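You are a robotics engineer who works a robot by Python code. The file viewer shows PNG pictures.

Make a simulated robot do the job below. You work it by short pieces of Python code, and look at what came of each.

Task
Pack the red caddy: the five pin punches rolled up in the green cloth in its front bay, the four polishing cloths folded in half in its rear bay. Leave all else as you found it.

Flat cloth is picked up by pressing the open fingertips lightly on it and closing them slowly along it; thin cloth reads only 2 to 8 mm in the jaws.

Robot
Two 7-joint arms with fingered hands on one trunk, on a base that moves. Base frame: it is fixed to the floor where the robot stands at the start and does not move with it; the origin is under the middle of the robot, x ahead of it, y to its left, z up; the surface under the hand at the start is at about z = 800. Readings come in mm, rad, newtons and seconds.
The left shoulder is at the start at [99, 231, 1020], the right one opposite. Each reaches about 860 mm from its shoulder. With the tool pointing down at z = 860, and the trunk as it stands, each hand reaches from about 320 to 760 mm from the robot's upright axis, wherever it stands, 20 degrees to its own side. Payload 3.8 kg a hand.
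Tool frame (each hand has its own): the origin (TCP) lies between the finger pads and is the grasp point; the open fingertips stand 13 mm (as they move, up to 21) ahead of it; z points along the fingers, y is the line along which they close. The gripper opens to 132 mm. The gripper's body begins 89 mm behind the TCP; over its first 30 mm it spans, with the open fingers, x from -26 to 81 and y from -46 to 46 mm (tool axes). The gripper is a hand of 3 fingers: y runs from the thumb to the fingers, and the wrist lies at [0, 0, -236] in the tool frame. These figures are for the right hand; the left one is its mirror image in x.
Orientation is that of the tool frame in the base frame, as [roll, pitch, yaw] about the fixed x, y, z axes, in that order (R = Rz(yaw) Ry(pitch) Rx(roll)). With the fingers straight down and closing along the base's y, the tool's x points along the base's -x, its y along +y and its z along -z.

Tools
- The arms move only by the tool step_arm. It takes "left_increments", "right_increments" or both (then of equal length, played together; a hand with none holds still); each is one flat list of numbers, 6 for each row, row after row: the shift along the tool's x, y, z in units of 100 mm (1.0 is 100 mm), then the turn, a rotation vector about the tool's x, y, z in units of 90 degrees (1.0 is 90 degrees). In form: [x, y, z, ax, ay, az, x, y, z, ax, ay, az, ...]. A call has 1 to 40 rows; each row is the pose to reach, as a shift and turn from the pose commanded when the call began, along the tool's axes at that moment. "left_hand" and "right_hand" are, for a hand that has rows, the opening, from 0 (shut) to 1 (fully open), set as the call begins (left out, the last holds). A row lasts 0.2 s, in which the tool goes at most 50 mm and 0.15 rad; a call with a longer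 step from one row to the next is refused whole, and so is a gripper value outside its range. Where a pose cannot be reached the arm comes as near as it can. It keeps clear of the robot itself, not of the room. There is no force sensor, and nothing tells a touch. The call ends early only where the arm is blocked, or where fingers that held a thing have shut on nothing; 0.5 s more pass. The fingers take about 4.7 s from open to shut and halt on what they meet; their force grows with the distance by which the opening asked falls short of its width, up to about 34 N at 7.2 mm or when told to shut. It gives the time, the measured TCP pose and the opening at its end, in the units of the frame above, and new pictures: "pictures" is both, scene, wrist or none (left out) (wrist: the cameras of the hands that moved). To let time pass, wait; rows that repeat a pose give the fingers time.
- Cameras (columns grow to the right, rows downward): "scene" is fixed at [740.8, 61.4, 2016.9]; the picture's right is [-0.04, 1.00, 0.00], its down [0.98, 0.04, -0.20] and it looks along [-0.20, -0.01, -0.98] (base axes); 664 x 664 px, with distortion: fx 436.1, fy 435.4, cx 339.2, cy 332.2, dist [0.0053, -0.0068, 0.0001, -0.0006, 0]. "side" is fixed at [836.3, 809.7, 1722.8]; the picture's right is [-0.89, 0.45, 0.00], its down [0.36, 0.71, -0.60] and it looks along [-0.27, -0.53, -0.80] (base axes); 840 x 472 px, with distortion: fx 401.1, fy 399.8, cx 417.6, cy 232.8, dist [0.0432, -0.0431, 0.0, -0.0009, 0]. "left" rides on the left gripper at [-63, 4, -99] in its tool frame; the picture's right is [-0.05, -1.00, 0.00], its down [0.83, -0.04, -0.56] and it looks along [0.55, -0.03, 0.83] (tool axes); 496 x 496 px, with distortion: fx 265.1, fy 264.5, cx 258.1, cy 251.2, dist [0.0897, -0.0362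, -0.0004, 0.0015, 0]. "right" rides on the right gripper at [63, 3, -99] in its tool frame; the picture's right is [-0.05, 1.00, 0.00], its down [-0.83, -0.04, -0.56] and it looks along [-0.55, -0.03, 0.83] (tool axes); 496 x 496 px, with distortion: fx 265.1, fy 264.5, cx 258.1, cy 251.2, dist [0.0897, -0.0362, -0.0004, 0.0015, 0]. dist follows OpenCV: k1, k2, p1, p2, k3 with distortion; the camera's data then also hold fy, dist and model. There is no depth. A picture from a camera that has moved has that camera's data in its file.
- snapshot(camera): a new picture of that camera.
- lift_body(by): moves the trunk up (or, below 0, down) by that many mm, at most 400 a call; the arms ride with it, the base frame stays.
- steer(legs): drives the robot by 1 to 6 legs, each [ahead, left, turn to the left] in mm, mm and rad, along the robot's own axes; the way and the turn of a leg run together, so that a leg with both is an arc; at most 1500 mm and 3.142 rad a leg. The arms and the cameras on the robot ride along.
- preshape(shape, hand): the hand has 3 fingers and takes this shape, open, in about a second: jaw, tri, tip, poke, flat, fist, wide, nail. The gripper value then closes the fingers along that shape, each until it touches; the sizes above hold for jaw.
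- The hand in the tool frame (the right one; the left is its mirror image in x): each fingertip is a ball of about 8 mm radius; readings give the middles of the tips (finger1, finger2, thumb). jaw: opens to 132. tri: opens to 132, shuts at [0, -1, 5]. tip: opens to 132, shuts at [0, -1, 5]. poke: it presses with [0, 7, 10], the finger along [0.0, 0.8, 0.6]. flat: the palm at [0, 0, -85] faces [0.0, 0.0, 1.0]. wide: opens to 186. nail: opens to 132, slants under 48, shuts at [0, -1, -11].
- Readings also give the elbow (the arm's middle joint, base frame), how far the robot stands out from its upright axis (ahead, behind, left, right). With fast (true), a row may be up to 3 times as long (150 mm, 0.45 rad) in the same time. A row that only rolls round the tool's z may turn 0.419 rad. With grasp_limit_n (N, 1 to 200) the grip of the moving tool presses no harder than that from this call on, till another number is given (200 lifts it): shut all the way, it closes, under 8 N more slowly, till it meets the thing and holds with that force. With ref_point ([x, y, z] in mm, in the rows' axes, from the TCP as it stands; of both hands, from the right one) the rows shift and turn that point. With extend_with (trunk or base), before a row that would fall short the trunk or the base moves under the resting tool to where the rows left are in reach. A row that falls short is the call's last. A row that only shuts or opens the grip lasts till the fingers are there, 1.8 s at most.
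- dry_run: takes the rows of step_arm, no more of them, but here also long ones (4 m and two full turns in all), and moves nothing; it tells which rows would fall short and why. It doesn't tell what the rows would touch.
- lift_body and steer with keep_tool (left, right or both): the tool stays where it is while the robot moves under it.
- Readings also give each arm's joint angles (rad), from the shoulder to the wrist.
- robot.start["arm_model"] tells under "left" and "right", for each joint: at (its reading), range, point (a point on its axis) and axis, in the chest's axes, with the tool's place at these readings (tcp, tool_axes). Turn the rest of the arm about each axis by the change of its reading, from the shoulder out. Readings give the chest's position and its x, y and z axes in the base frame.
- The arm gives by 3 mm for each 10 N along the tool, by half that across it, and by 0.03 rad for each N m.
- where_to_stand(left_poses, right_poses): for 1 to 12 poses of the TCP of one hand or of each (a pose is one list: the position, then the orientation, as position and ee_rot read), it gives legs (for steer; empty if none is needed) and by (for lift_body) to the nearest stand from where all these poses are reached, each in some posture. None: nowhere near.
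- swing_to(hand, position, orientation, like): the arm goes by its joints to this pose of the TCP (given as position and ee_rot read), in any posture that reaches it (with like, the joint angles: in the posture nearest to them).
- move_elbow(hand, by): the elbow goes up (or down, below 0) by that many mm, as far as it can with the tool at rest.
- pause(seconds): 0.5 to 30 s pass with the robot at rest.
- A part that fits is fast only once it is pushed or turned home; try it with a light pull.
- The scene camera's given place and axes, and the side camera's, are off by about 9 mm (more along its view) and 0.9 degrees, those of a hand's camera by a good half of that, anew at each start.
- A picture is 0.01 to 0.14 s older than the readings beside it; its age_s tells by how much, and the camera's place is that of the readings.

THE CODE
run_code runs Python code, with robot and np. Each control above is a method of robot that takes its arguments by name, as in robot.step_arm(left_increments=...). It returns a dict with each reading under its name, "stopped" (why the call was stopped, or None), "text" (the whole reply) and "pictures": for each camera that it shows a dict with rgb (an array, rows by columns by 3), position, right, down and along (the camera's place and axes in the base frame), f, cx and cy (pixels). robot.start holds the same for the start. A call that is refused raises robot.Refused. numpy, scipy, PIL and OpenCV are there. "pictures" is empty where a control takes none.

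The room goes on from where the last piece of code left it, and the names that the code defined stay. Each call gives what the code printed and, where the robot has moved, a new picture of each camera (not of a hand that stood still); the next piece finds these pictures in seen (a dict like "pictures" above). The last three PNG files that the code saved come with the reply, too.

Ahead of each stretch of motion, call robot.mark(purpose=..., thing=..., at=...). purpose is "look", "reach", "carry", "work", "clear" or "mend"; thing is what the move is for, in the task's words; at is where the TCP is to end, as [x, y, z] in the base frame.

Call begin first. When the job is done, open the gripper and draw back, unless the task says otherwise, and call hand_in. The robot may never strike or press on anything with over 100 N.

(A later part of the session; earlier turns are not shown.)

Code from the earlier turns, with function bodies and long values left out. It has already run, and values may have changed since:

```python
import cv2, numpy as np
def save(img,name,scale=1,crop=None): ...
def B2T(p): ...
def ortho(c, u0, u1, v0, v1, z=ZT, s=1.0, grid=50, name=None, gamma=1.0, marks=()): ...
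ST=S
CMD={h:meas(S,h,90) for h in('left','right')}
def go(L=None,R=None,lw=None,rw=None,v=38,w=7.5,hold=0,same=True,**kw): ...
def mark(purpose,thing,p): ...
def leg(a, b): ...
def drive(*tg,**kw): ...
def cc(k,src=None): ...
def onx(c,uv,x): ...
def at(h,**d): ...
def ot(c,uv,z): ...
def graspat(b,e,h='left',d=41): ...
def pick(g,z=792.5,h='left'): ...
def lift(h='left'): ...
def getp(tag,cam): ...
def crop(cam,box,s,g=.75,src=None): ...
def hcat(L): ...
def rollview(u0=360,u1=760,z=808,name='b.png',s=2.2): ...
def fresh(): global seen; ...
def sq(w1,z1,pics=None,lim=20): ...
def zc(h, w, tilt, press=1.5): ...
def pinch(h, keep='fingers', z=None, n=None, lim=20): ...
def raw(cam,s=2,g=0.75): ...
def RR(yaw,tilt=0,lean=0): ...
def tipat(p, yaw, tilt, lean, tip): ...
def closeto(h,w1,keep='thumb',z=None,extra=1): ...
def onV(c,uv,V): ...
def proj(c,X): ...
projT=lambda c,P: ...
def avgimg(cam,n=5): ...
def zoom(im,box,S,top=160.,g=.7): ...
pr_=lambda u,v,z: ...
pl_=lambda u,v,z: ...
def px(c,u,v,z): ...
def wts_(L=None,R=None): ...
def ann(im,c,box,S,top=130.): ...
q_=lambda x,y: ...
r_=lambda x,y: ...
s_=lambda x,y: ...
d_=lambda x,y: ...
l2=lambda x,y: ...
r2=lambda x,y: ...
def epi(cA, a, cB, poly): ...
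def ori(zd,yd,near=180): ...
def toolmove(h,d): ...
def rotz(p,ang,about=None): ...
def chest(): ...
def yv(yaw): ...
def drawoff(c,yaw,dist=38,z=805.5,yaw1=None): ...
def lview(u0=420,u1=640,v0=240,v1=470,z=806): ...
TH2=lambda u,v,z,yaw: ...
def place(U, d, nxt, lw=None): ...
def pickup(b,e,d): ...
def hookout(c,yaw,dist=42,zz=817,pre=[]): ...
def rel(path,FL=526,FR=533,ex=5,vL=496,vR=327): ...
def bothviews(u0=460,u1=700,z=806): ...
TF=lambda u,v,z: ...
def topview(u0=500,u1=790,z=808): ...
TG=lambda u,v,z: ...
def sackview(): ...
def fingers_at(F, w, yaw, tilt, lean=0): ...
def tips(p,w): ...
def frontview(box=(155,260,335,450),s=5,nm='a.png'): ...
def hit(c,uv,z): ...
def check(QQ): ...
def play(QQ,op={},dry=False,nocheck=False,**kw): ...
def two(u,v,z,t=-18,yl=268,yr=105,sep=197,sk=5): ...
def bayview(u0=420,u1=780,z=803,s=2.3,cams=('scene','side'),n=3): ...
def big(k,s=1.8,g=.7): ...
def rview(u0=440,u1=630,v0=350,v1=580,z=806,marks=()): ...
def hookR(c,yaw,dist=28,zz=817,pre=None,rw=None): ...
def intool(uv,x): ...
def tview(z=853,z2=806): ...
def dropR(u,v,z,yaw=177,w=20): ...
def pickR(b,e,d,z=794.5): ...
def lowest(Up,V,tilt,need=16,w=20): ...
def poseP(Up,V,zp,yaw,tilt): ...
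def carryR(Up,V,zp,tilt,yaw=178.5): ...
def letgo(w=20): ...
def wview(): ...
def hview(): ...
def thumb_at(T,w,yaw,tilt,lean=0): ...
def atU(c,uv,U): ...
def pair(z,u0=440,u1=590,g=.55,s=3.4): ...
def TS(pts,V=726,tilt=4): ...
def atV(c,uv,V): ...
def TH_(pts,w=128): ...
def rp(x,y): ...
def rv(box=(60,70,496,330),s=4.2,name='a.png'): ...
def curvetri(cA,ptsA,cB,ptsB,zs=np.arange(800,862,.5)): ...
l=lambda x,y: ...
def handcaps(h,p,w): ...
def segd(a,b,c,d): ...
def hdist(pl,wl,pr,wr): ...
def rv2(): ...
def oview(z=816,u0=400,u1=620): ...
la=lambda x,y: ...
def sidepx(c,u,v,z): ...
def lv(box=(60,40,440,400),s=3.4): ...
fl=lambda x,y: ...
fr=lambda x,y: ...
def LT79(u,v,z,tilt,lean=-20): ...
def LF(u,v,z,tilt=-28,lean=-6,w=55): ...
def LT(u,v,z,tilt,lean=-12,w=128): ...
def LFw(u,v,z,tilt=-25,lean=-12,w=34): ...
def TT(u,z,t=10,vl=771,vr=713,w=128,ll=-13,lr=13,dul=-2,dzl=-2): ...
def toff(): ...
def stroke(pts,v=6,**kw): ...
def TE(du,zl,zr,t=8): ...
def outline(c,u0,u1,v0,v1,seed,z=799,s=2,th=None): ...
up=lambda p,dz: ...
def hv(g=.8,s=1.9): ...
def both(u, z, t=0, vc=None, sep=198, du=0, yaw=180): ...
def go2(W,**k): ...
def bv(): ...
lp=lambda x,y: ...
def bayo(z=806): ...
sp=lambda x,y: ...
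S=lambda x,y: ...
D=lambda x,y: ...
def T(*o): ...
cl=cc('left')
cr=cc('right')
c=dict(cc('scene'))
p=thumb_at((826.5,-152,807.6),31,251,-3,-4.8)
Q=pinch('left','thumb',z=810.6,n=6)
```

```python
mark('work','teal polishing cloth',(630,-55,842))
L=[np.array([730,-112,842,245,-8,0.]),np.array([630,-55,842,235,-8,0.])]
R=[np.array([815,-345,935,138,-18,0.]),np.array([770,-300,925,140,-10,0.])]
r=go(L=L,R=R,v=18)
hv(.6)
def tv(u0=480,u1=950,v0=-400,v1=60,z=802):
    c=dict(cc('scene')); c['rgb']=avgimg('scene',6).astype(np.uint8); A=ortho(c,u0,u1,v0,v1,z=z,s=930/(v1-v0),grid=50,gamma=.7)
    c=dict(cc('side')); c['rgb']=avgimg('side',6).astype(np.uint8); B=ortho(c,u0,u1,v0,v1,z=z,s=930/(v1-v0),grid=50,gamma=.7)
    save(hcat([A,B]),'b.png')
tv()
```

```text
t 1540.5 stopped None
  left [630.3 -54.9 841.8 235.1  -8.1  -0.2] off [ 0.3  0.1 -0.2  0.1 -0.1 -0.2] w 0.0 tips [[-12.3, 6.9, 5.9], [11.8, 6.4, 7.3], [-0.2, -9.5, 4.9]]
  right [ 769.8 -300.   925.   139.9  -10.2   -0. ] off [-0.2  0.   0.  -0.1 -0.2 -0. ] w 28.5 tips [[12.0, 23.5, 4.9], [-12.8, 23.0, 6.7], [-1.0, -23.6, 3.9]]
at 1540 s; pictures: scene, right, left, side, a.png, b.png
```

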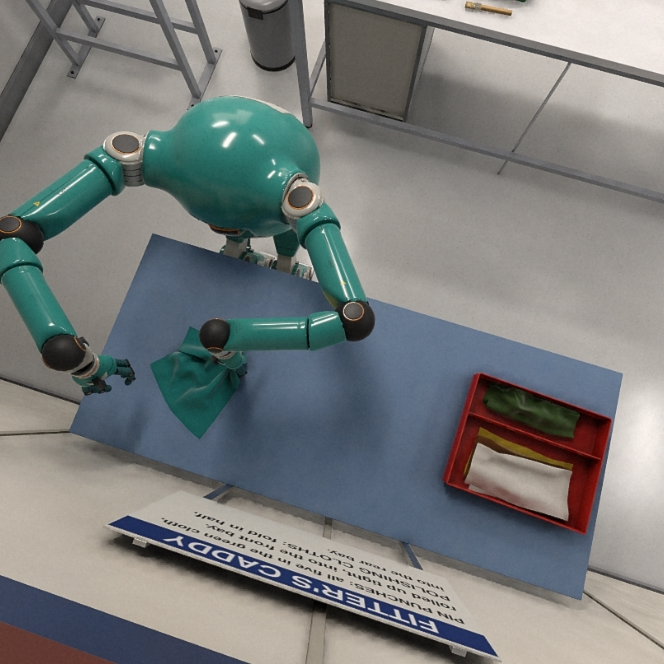

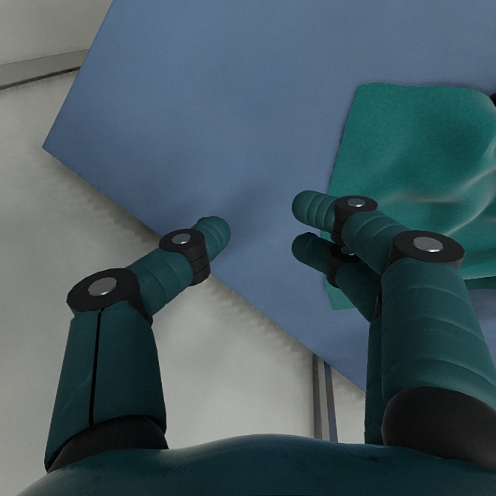

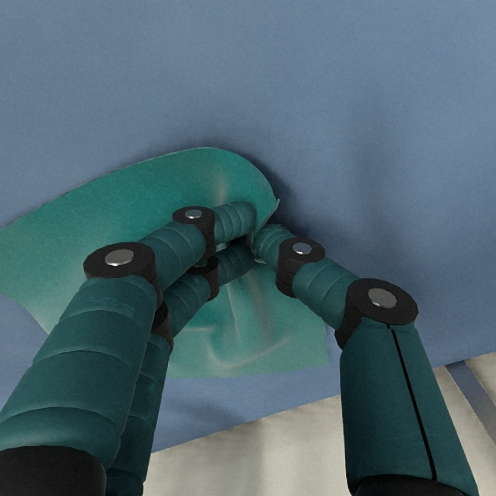

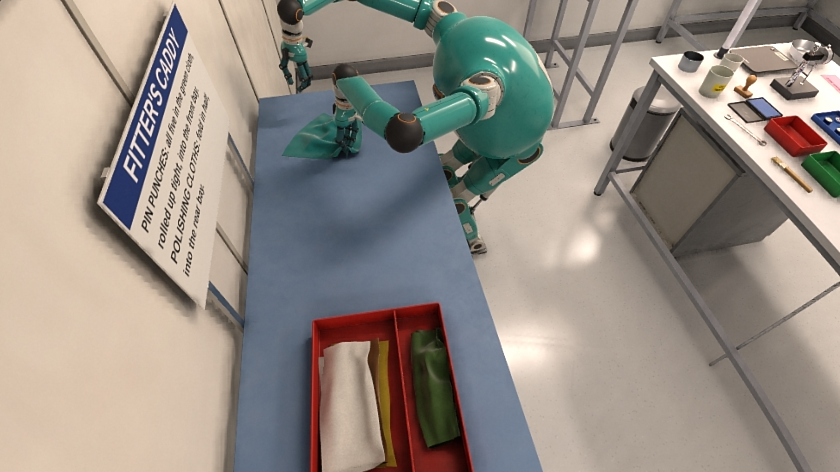

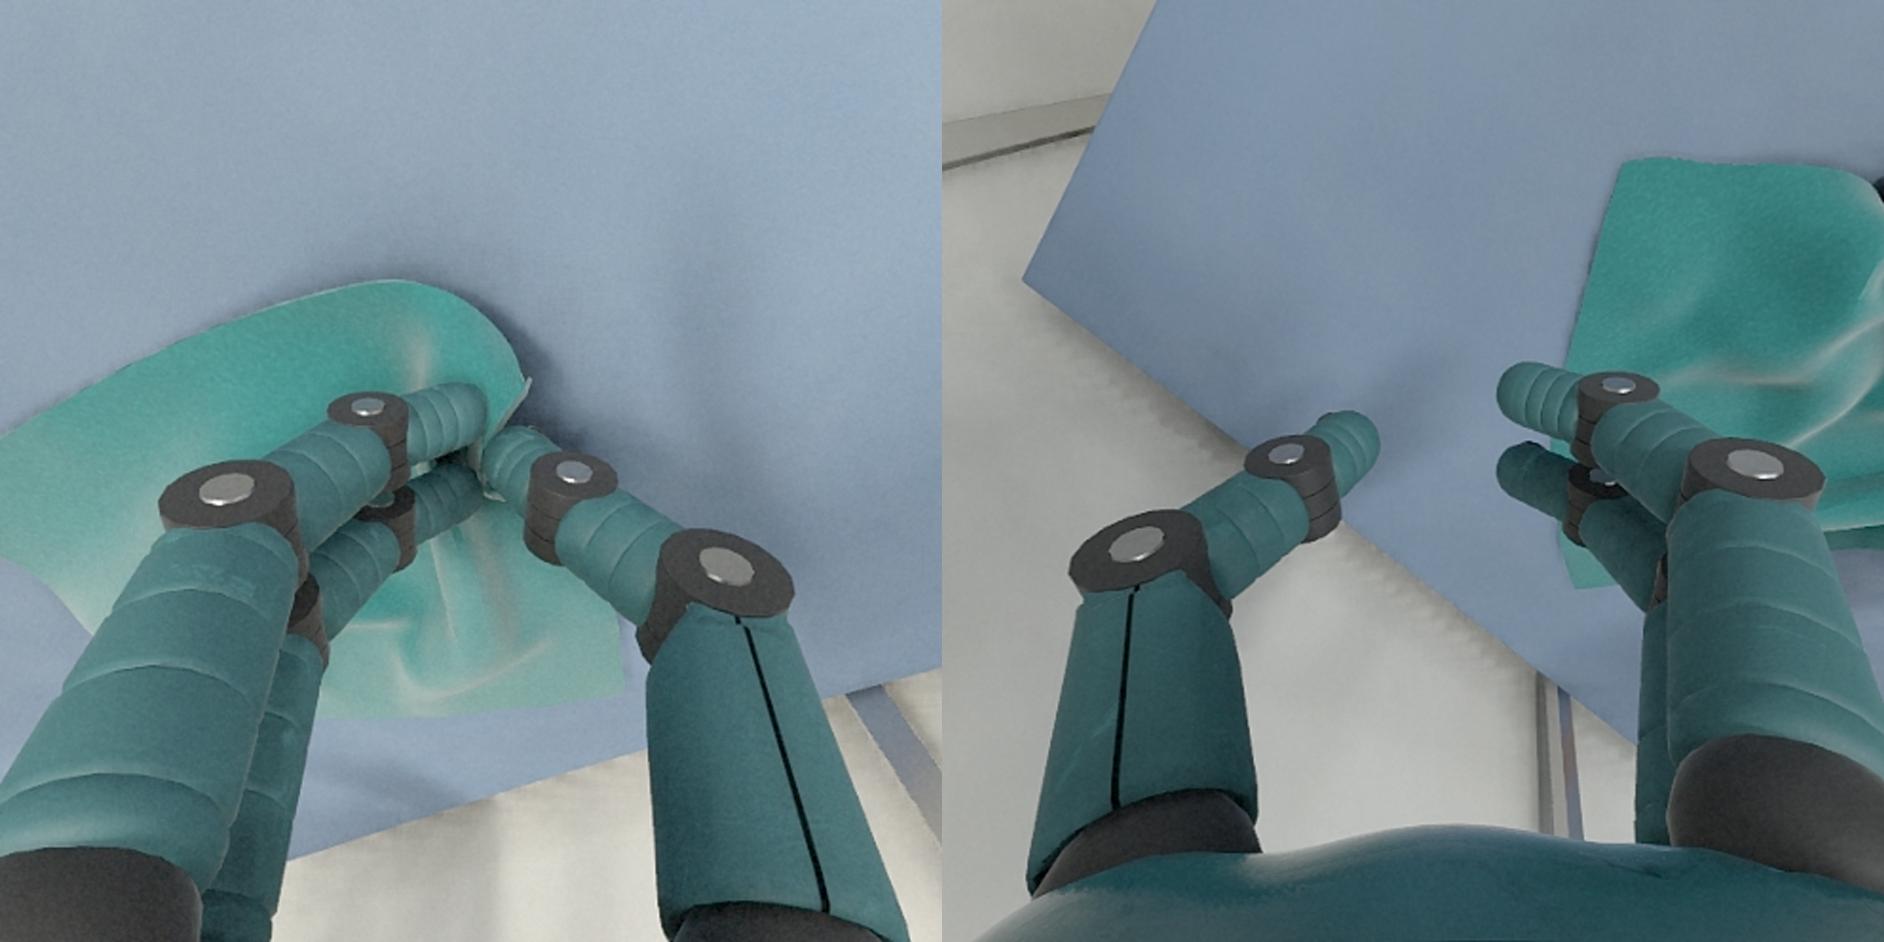

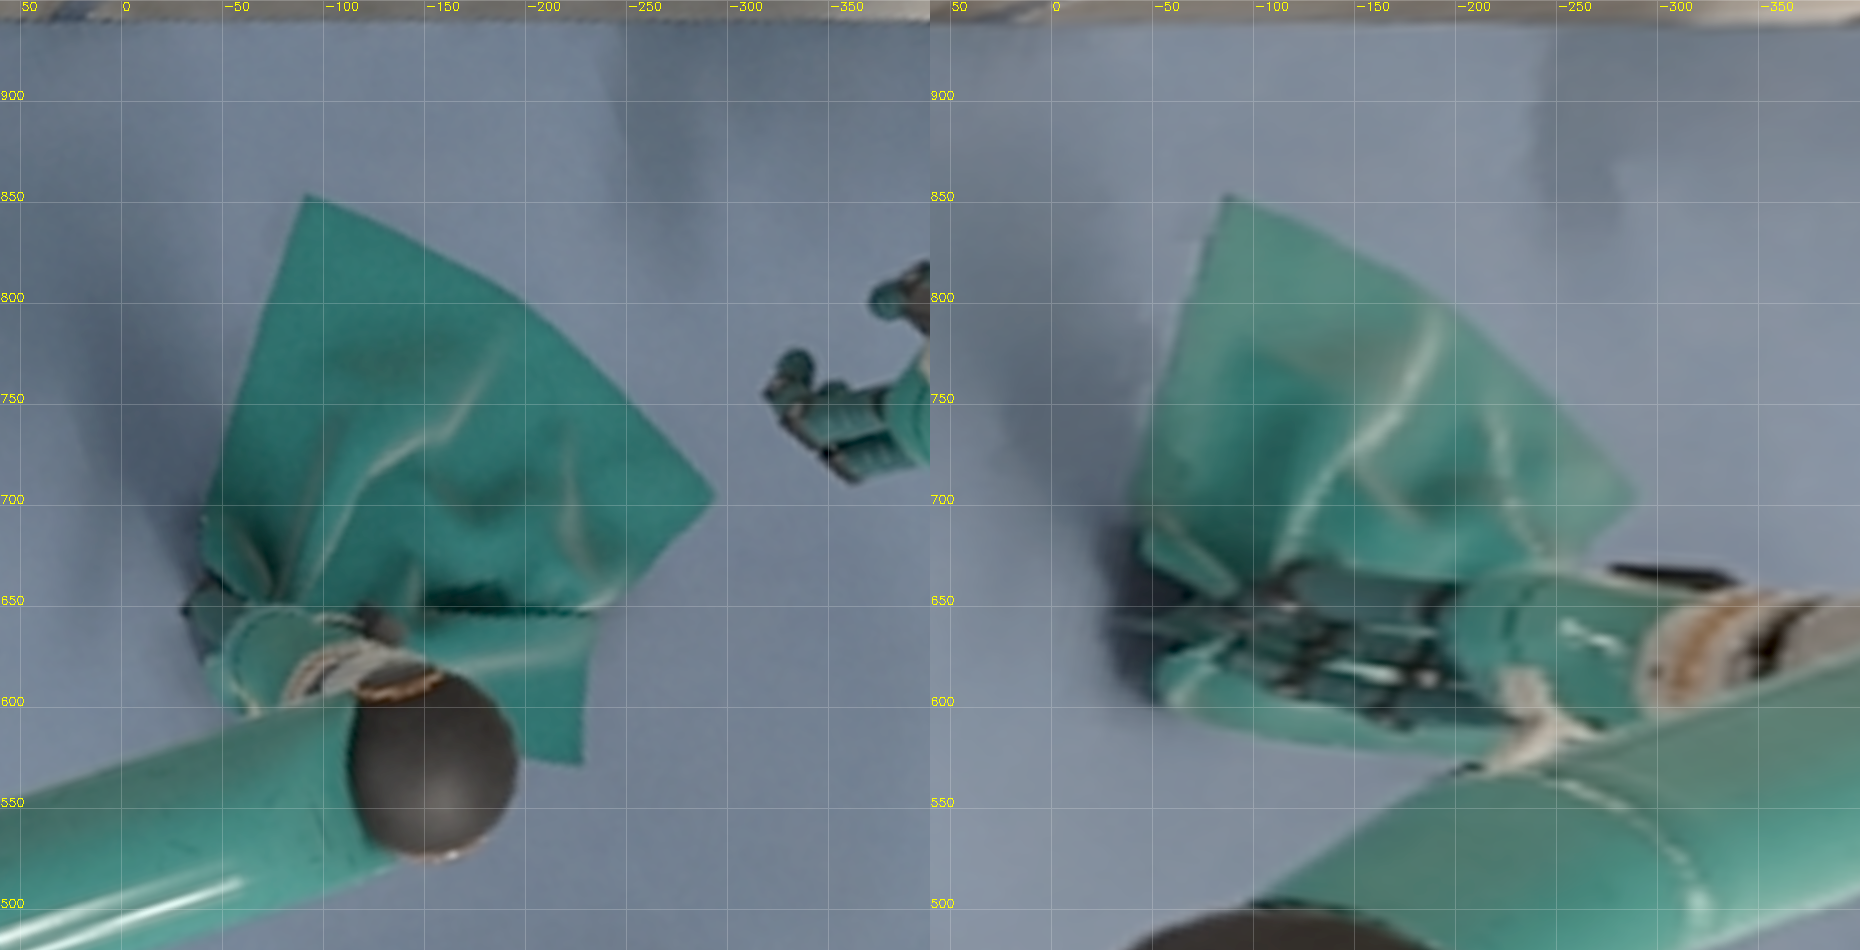

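```python
p=thumb_at((589,-210,809.5),29,140,6,5); print(p.round(1),tips(p,29), hdist(CMD['left'],0,p,29))
mark('reach','teal polishing cloth',p)
q=up(p,60); q[0]+=15; q[1]-=20
Lm=at('left',u=640,v=-25,z=845,yaw=248,tilt=-5)
r=go(R=[q,up(p,14),p],L=[at('left',u=636,v=-38,z=844,yaw=243,tilt=-6),Lm,Lm],v=22)
hv(.6); tv(430,900,-350,110)
```

```text
[ 572.4 -195.9  816.5  140.     6.     5. ] (array([ 554.87622876, -181.09747186,  814.61977576]), array([ 589. , -210. ,  809.5])) (np.float64(66.8), 9, 10)
t 1543.7 stopped None
  left [639.6 -25.7 844.7 248.   -5.2  -0.2] off [-0.4 -0.7 -0.3  0.  -0.2 -0.2] w 0.0 tips [[-12.3, 6.9, 5.9], [11.8, 6.4, 7.3], [-0.2, -9.5, 4.9]]
  right [ 572.5 -196.   817.6  140.1    5.8    4.7] off [ 0.1 -0.1  1.1  0.1 -0.2 -0.3] w 28.8 tips [[12.0, 23.5, 4.9], [-12.8, 23.0, 6.7], [-1.0, -23.6, 3.9]]
at 1544 s; pictures: scene, right, left, side, a.png, b.png
```

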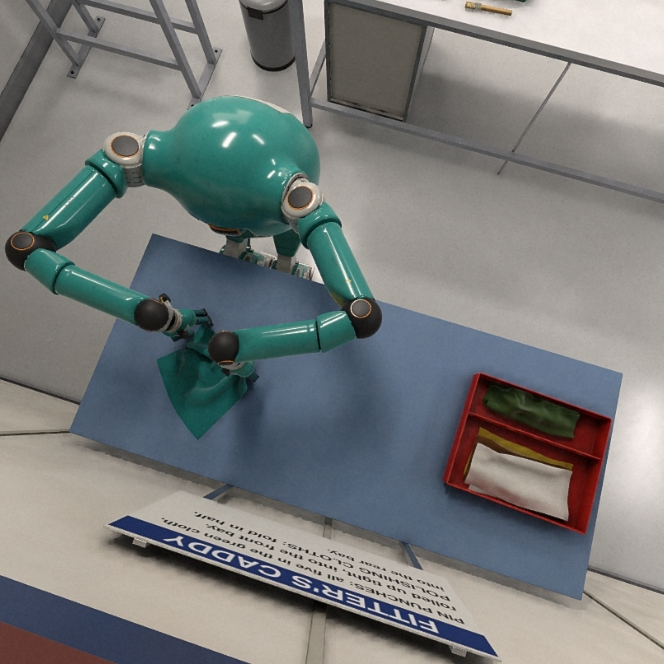

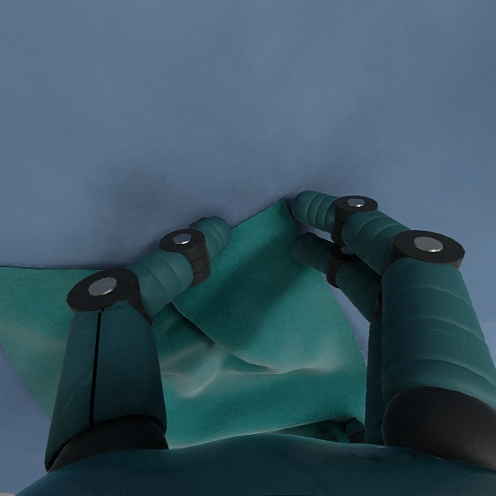

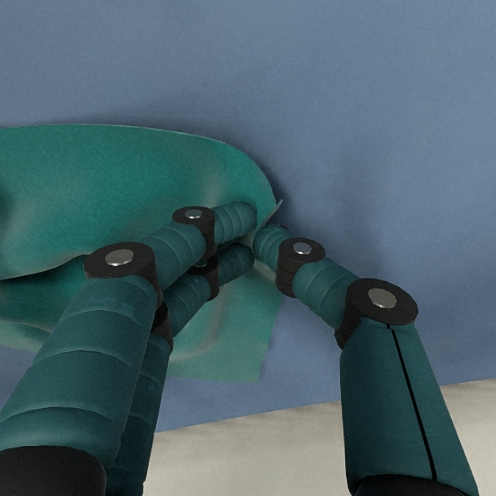

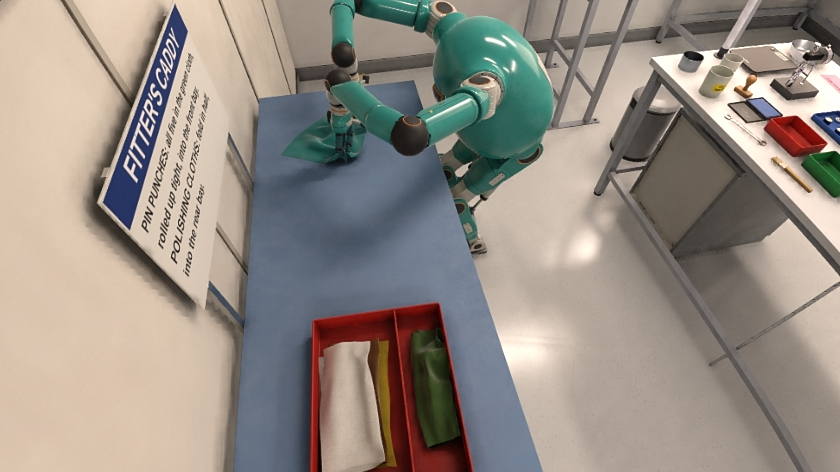

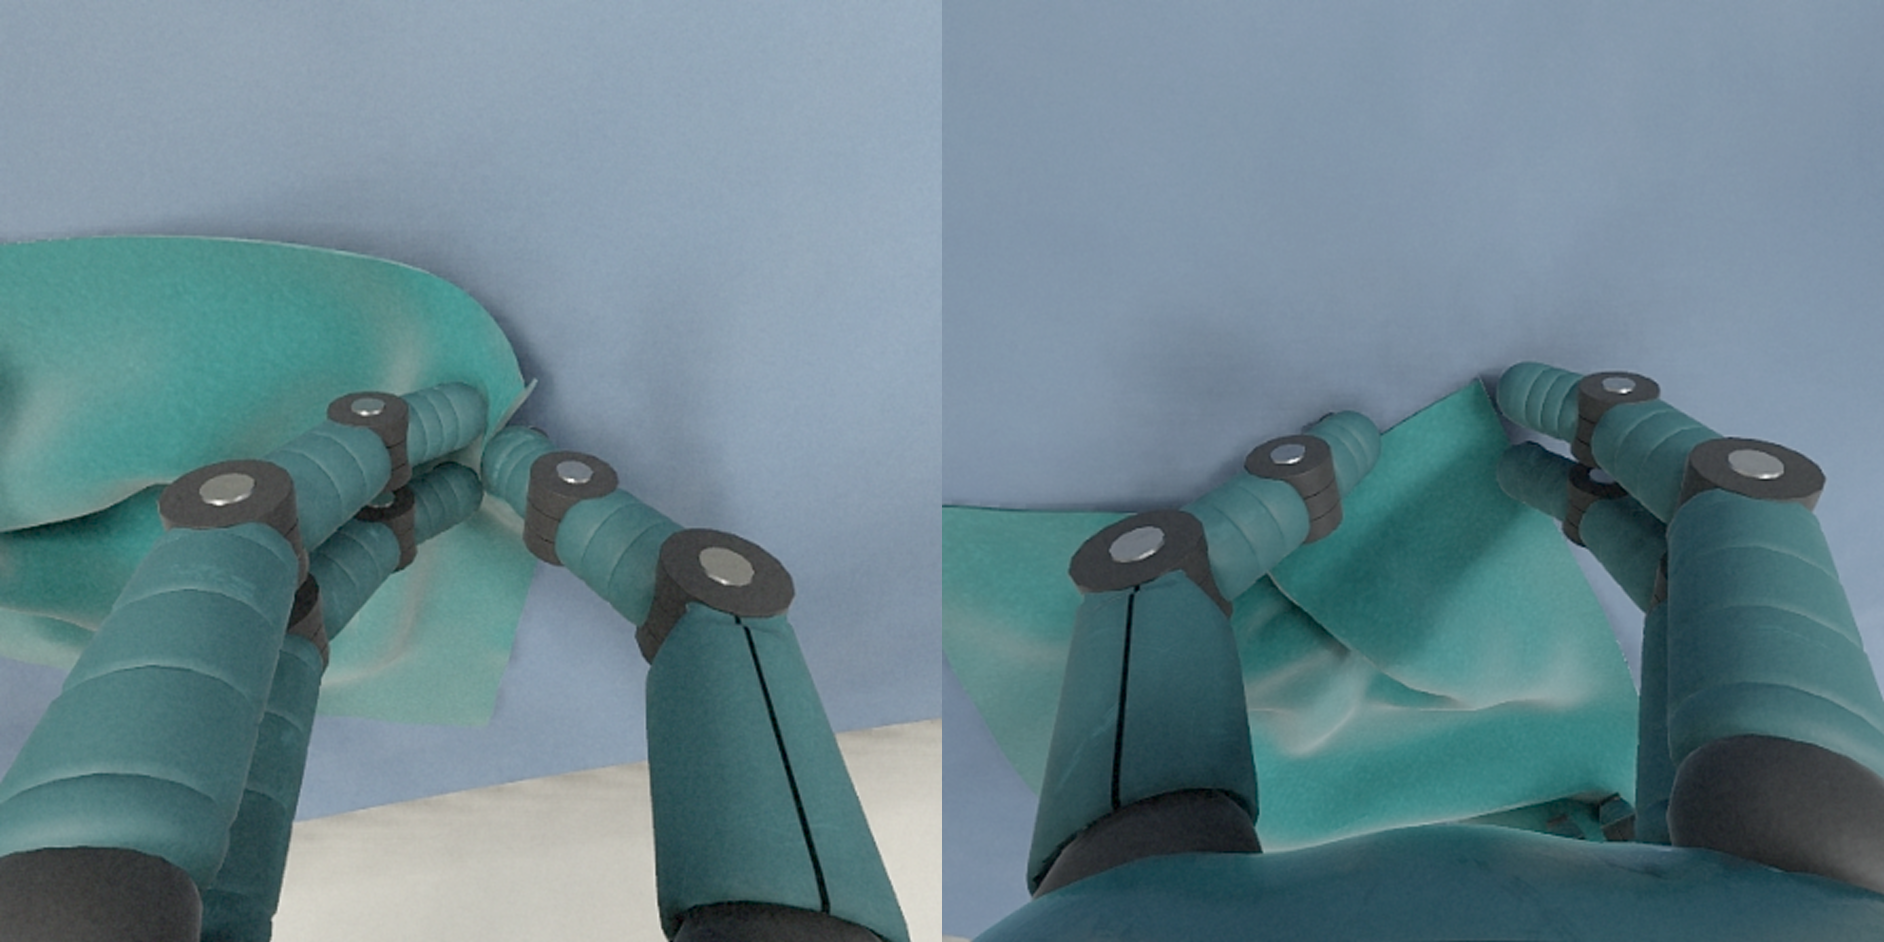

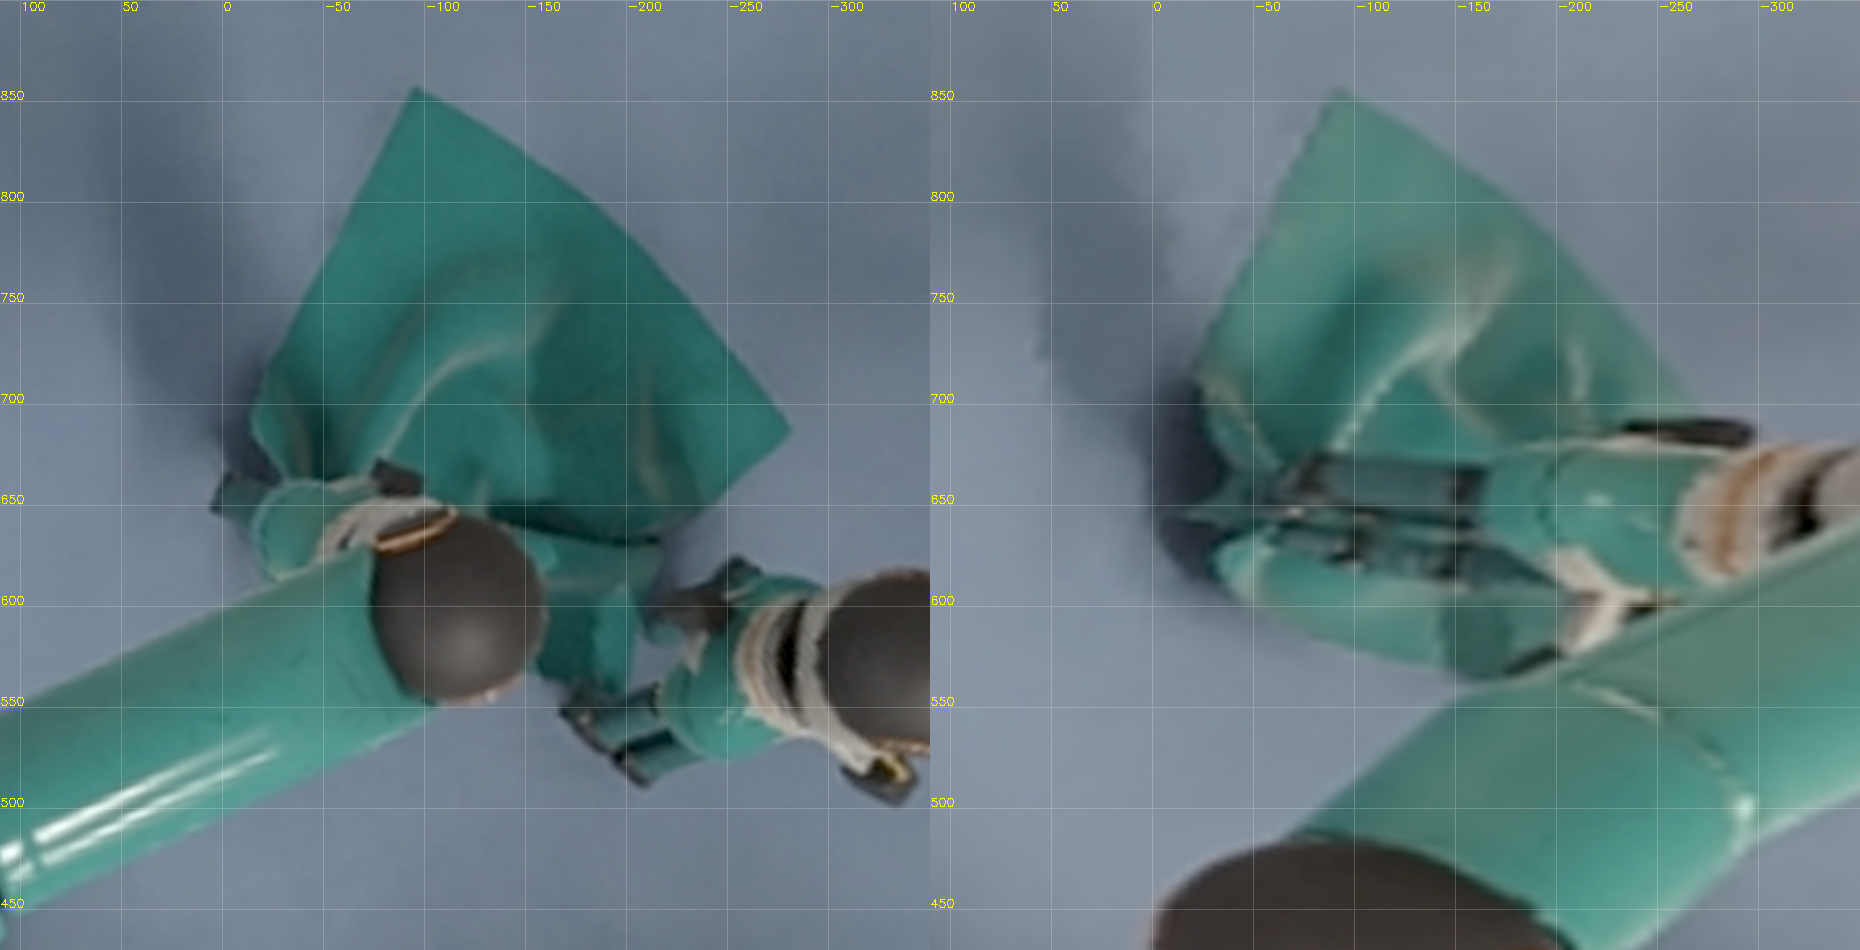

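```python
hv(); tv(480,950,-380,90); print(ot(cc('right'),rp(1481,377),800))
```

```text
[ 554.5 -193.9  800. ]
at 1544 s; pictures: a.png, b.png
```

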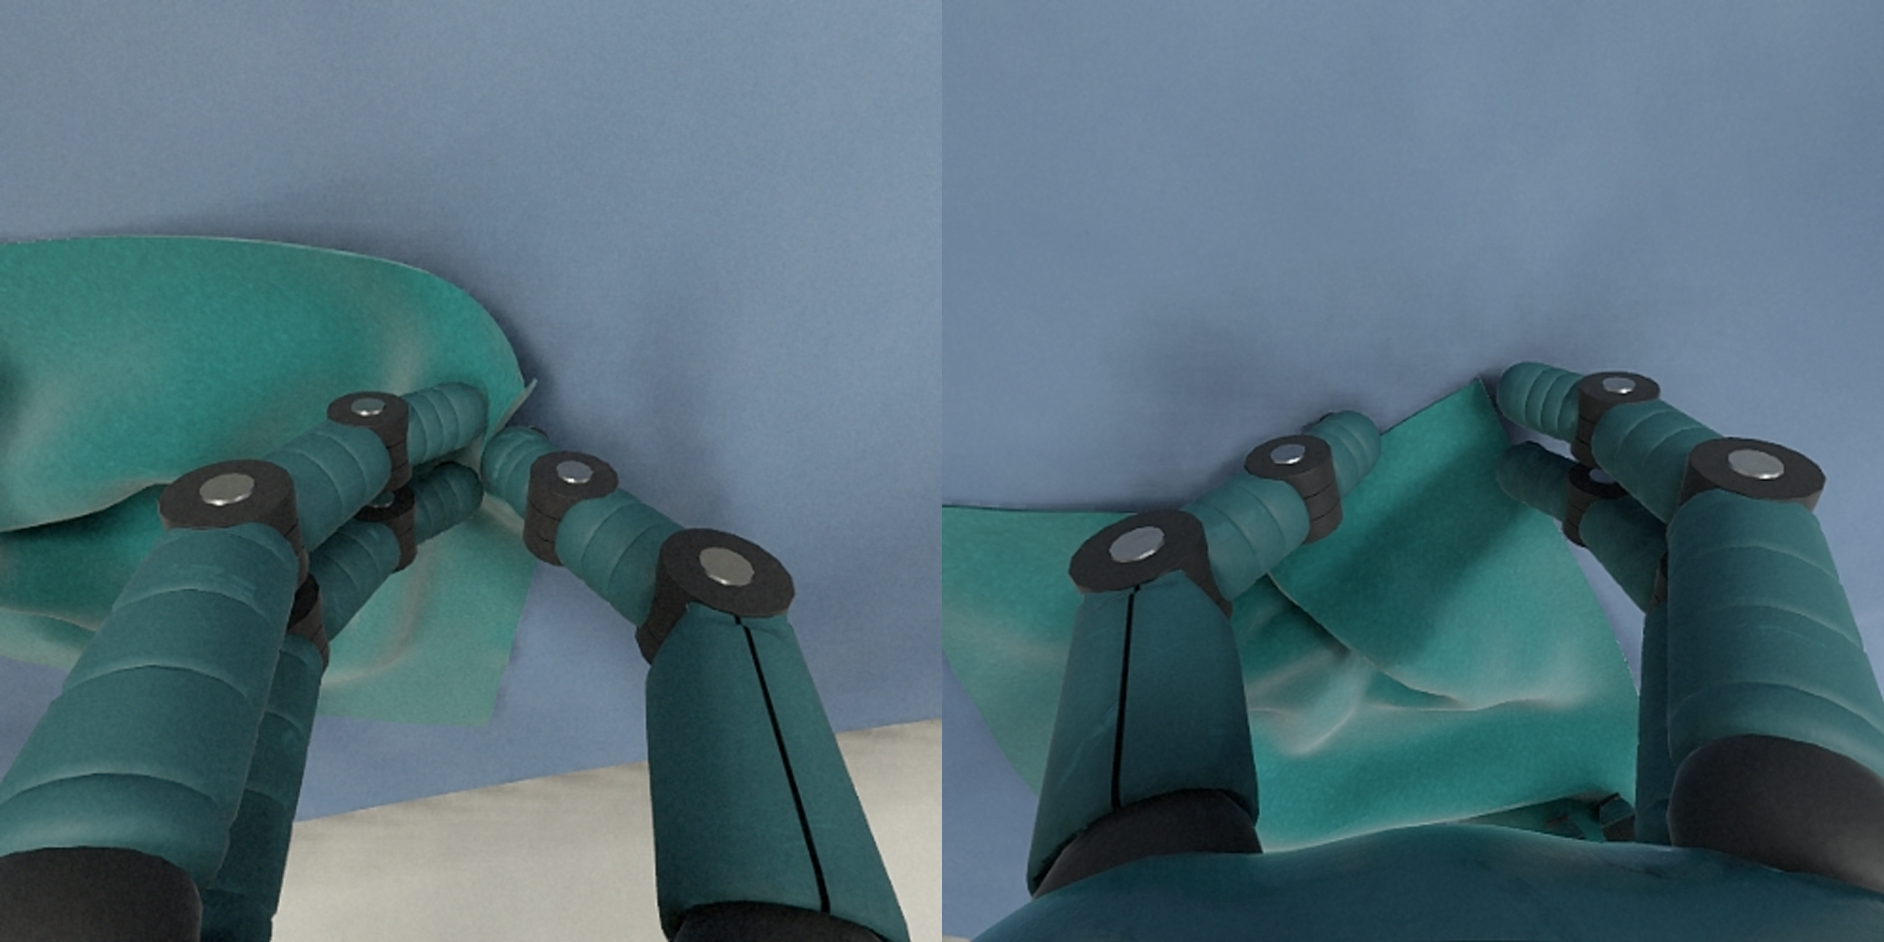

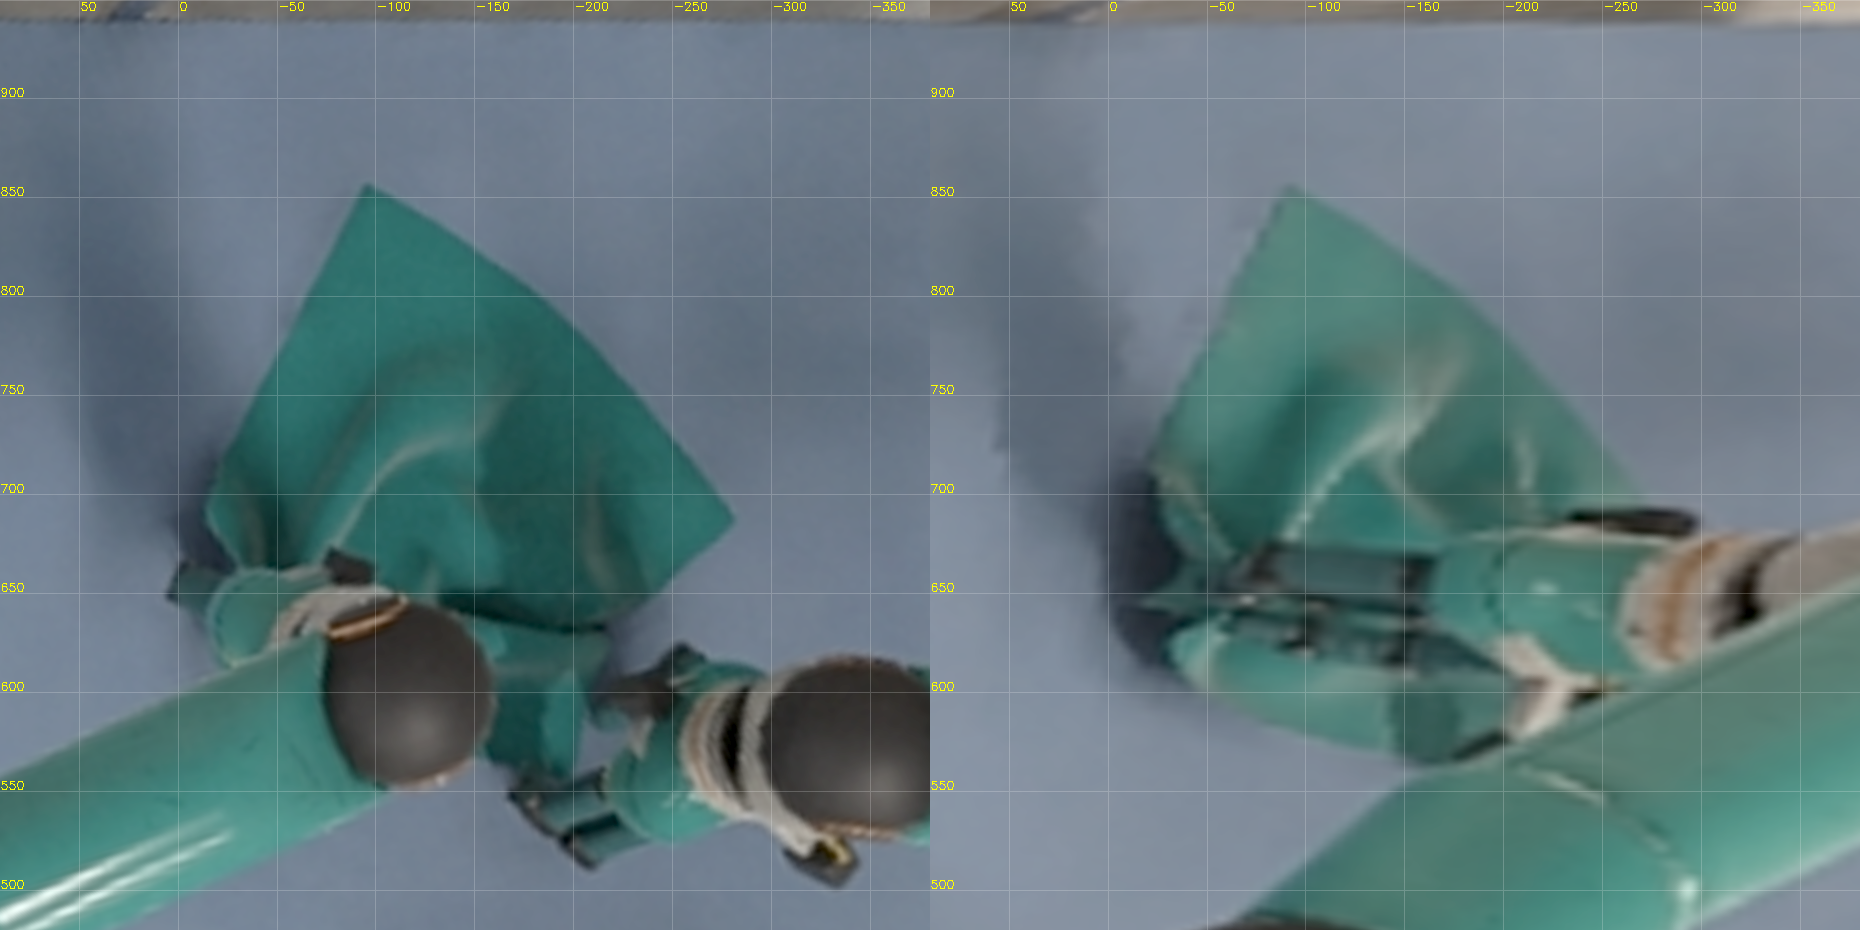

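```python
c=cc('right')
for p in [(1481,377),(1390,428),(1600,580),(1270,570)]: print(ot(c,rp(*p),800))
P=thumb_at((574,-180,809.5),29,140,6,5)
mark('mend','teal polishing cloth',P)
W=[at('right',dz=10,du=-2,dv=4),up(P,12)+np.array([2,-4,0,0,0,0]),P]
r=go(R=W,v=18)
hv(); print(B2T(np.array(ST['right_position'])))
```

```text
[ 554.5 -193.9  800. ]
[ 581.4 -200.8  800. ]
[ 574.1 -103.9  800. ]
[ 642.6 -193.2  800. ]
t 1545.0 stopped None
  right [ 558.  -166.   818.2  140.1    5.7    4.8] off [ 0.6 -0.1  1.7  0.1 -0.3 -0.2] w 28.8 tips [[12.0, 23.5, 4.9], [-12.8, 23.0, 6.7], [-1.0, -23.6, 3.9]]
[ 557.97390245 -166.04076061  818.2       ]
at 1545 s; pictures: scene, right, side, a.png
```

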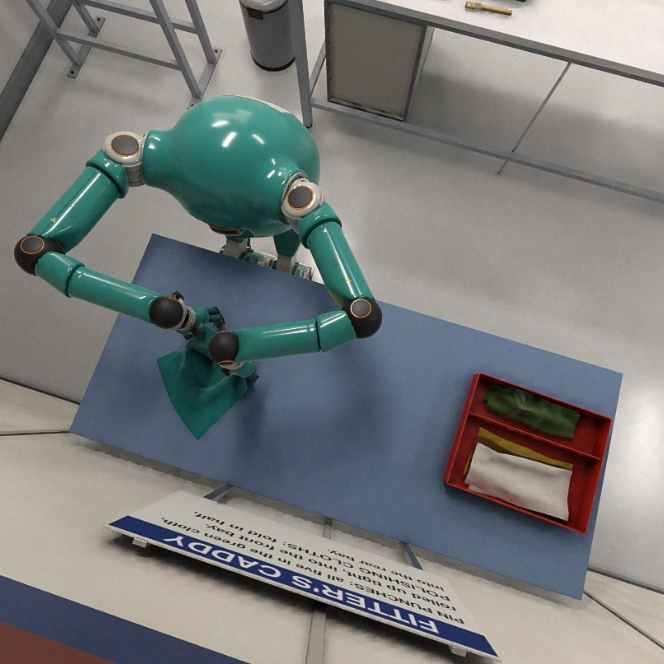

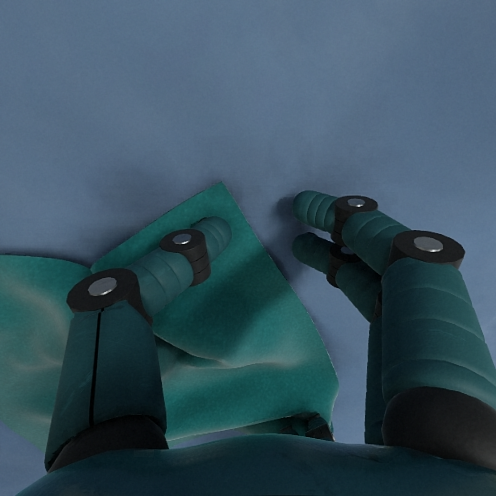

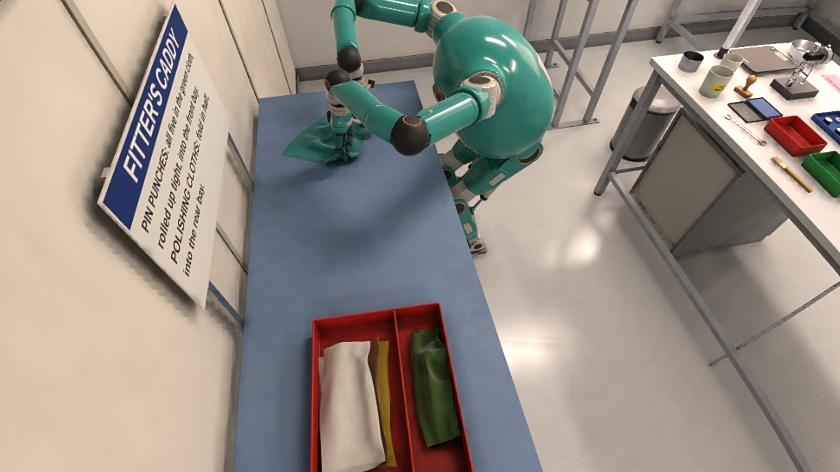

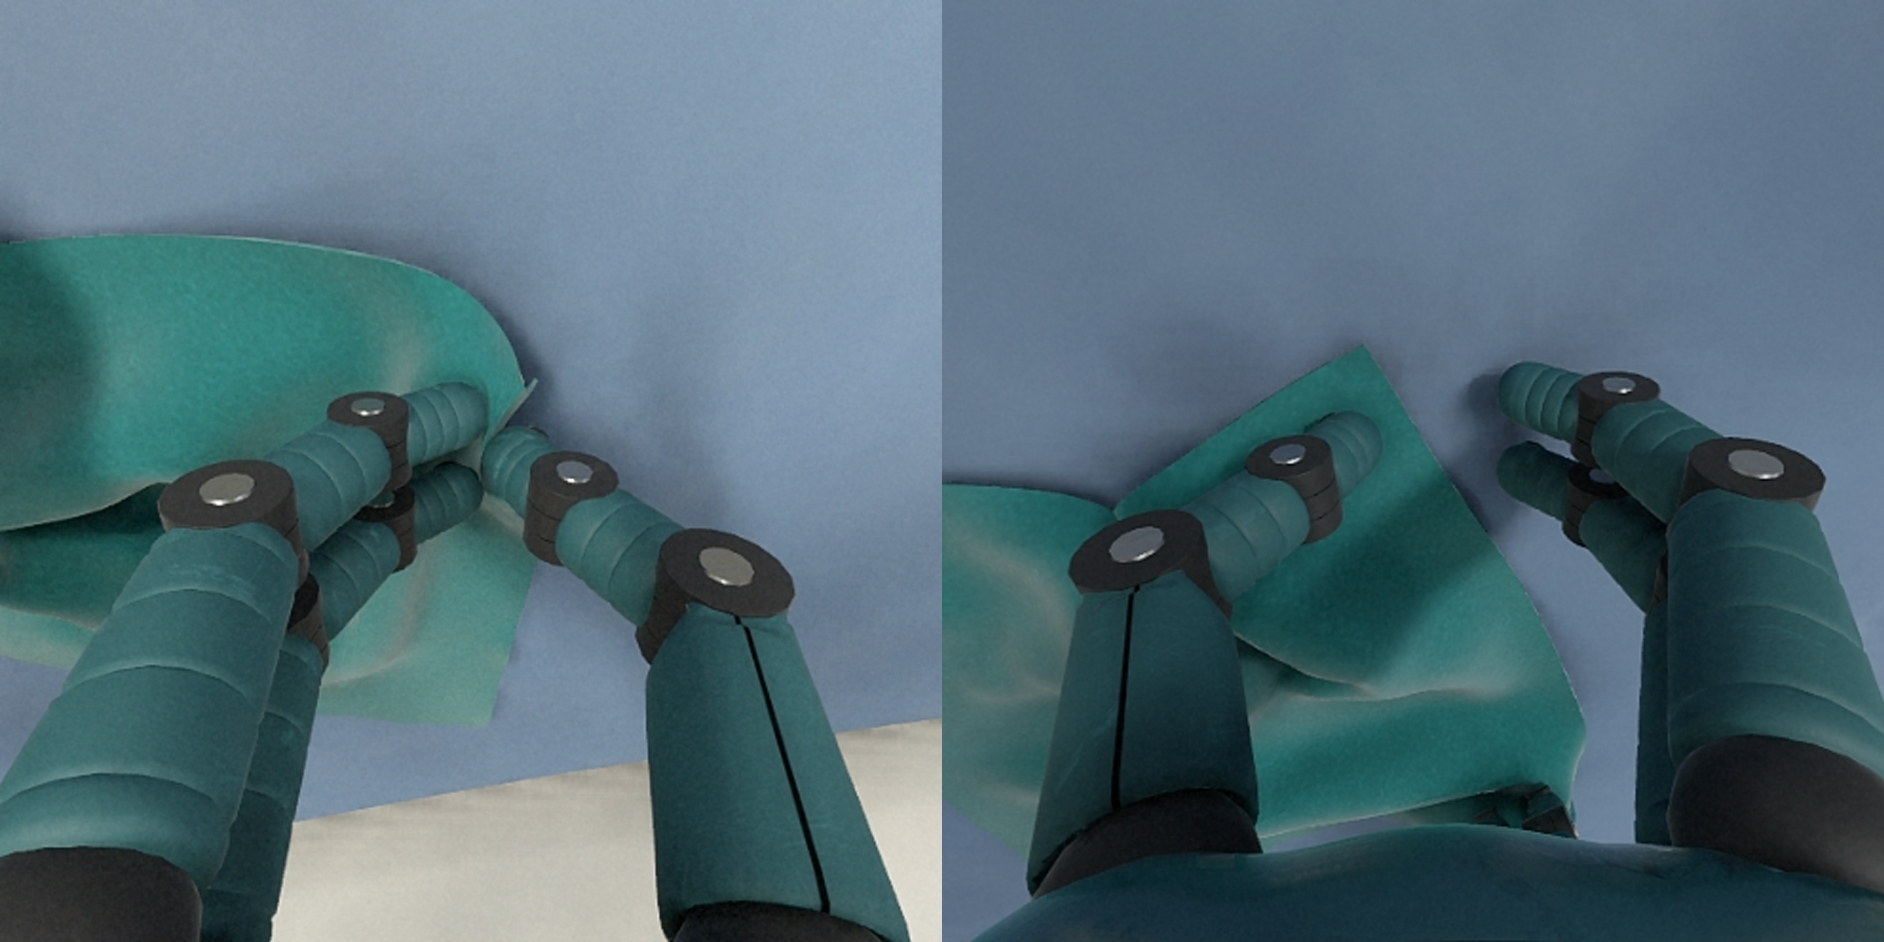

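```python
P=thumb_at((508,-116,809.3),29,146,6,5)
Lp=np.array([650,26,836,262,-5,0.])
mark('work','teal polishing cloth',P)
r=go(L=[Lp],R=[P],v=16)
hv(); tv(430,900,-340,130)
```

```text
t 1547.0 stopped None
  left [648.9  25.  836.2 262.2  -4.8  -0.2] off [-1.1 -1.   0.2  0.2  0.2 -0.2] w 0.0 tips [[-12.3, 6.9, 5.9], [12.0, 6.6, 6.3], [-0.2, -9.5, 4.9]]
  right [ 490.9 -103.4  818.7  145.9    5.4    5. ] off [ 0.9  0.4  2.4 -0.1 -0.6  0. ] w 29.1 tips [[12.0, 23.5, 4.9], [-12.8, 23.0, 6.7], [0.2, -24.9, 4.0]]
at 1547 s; pictures: scene, right, left, side, a.png, b.png
```

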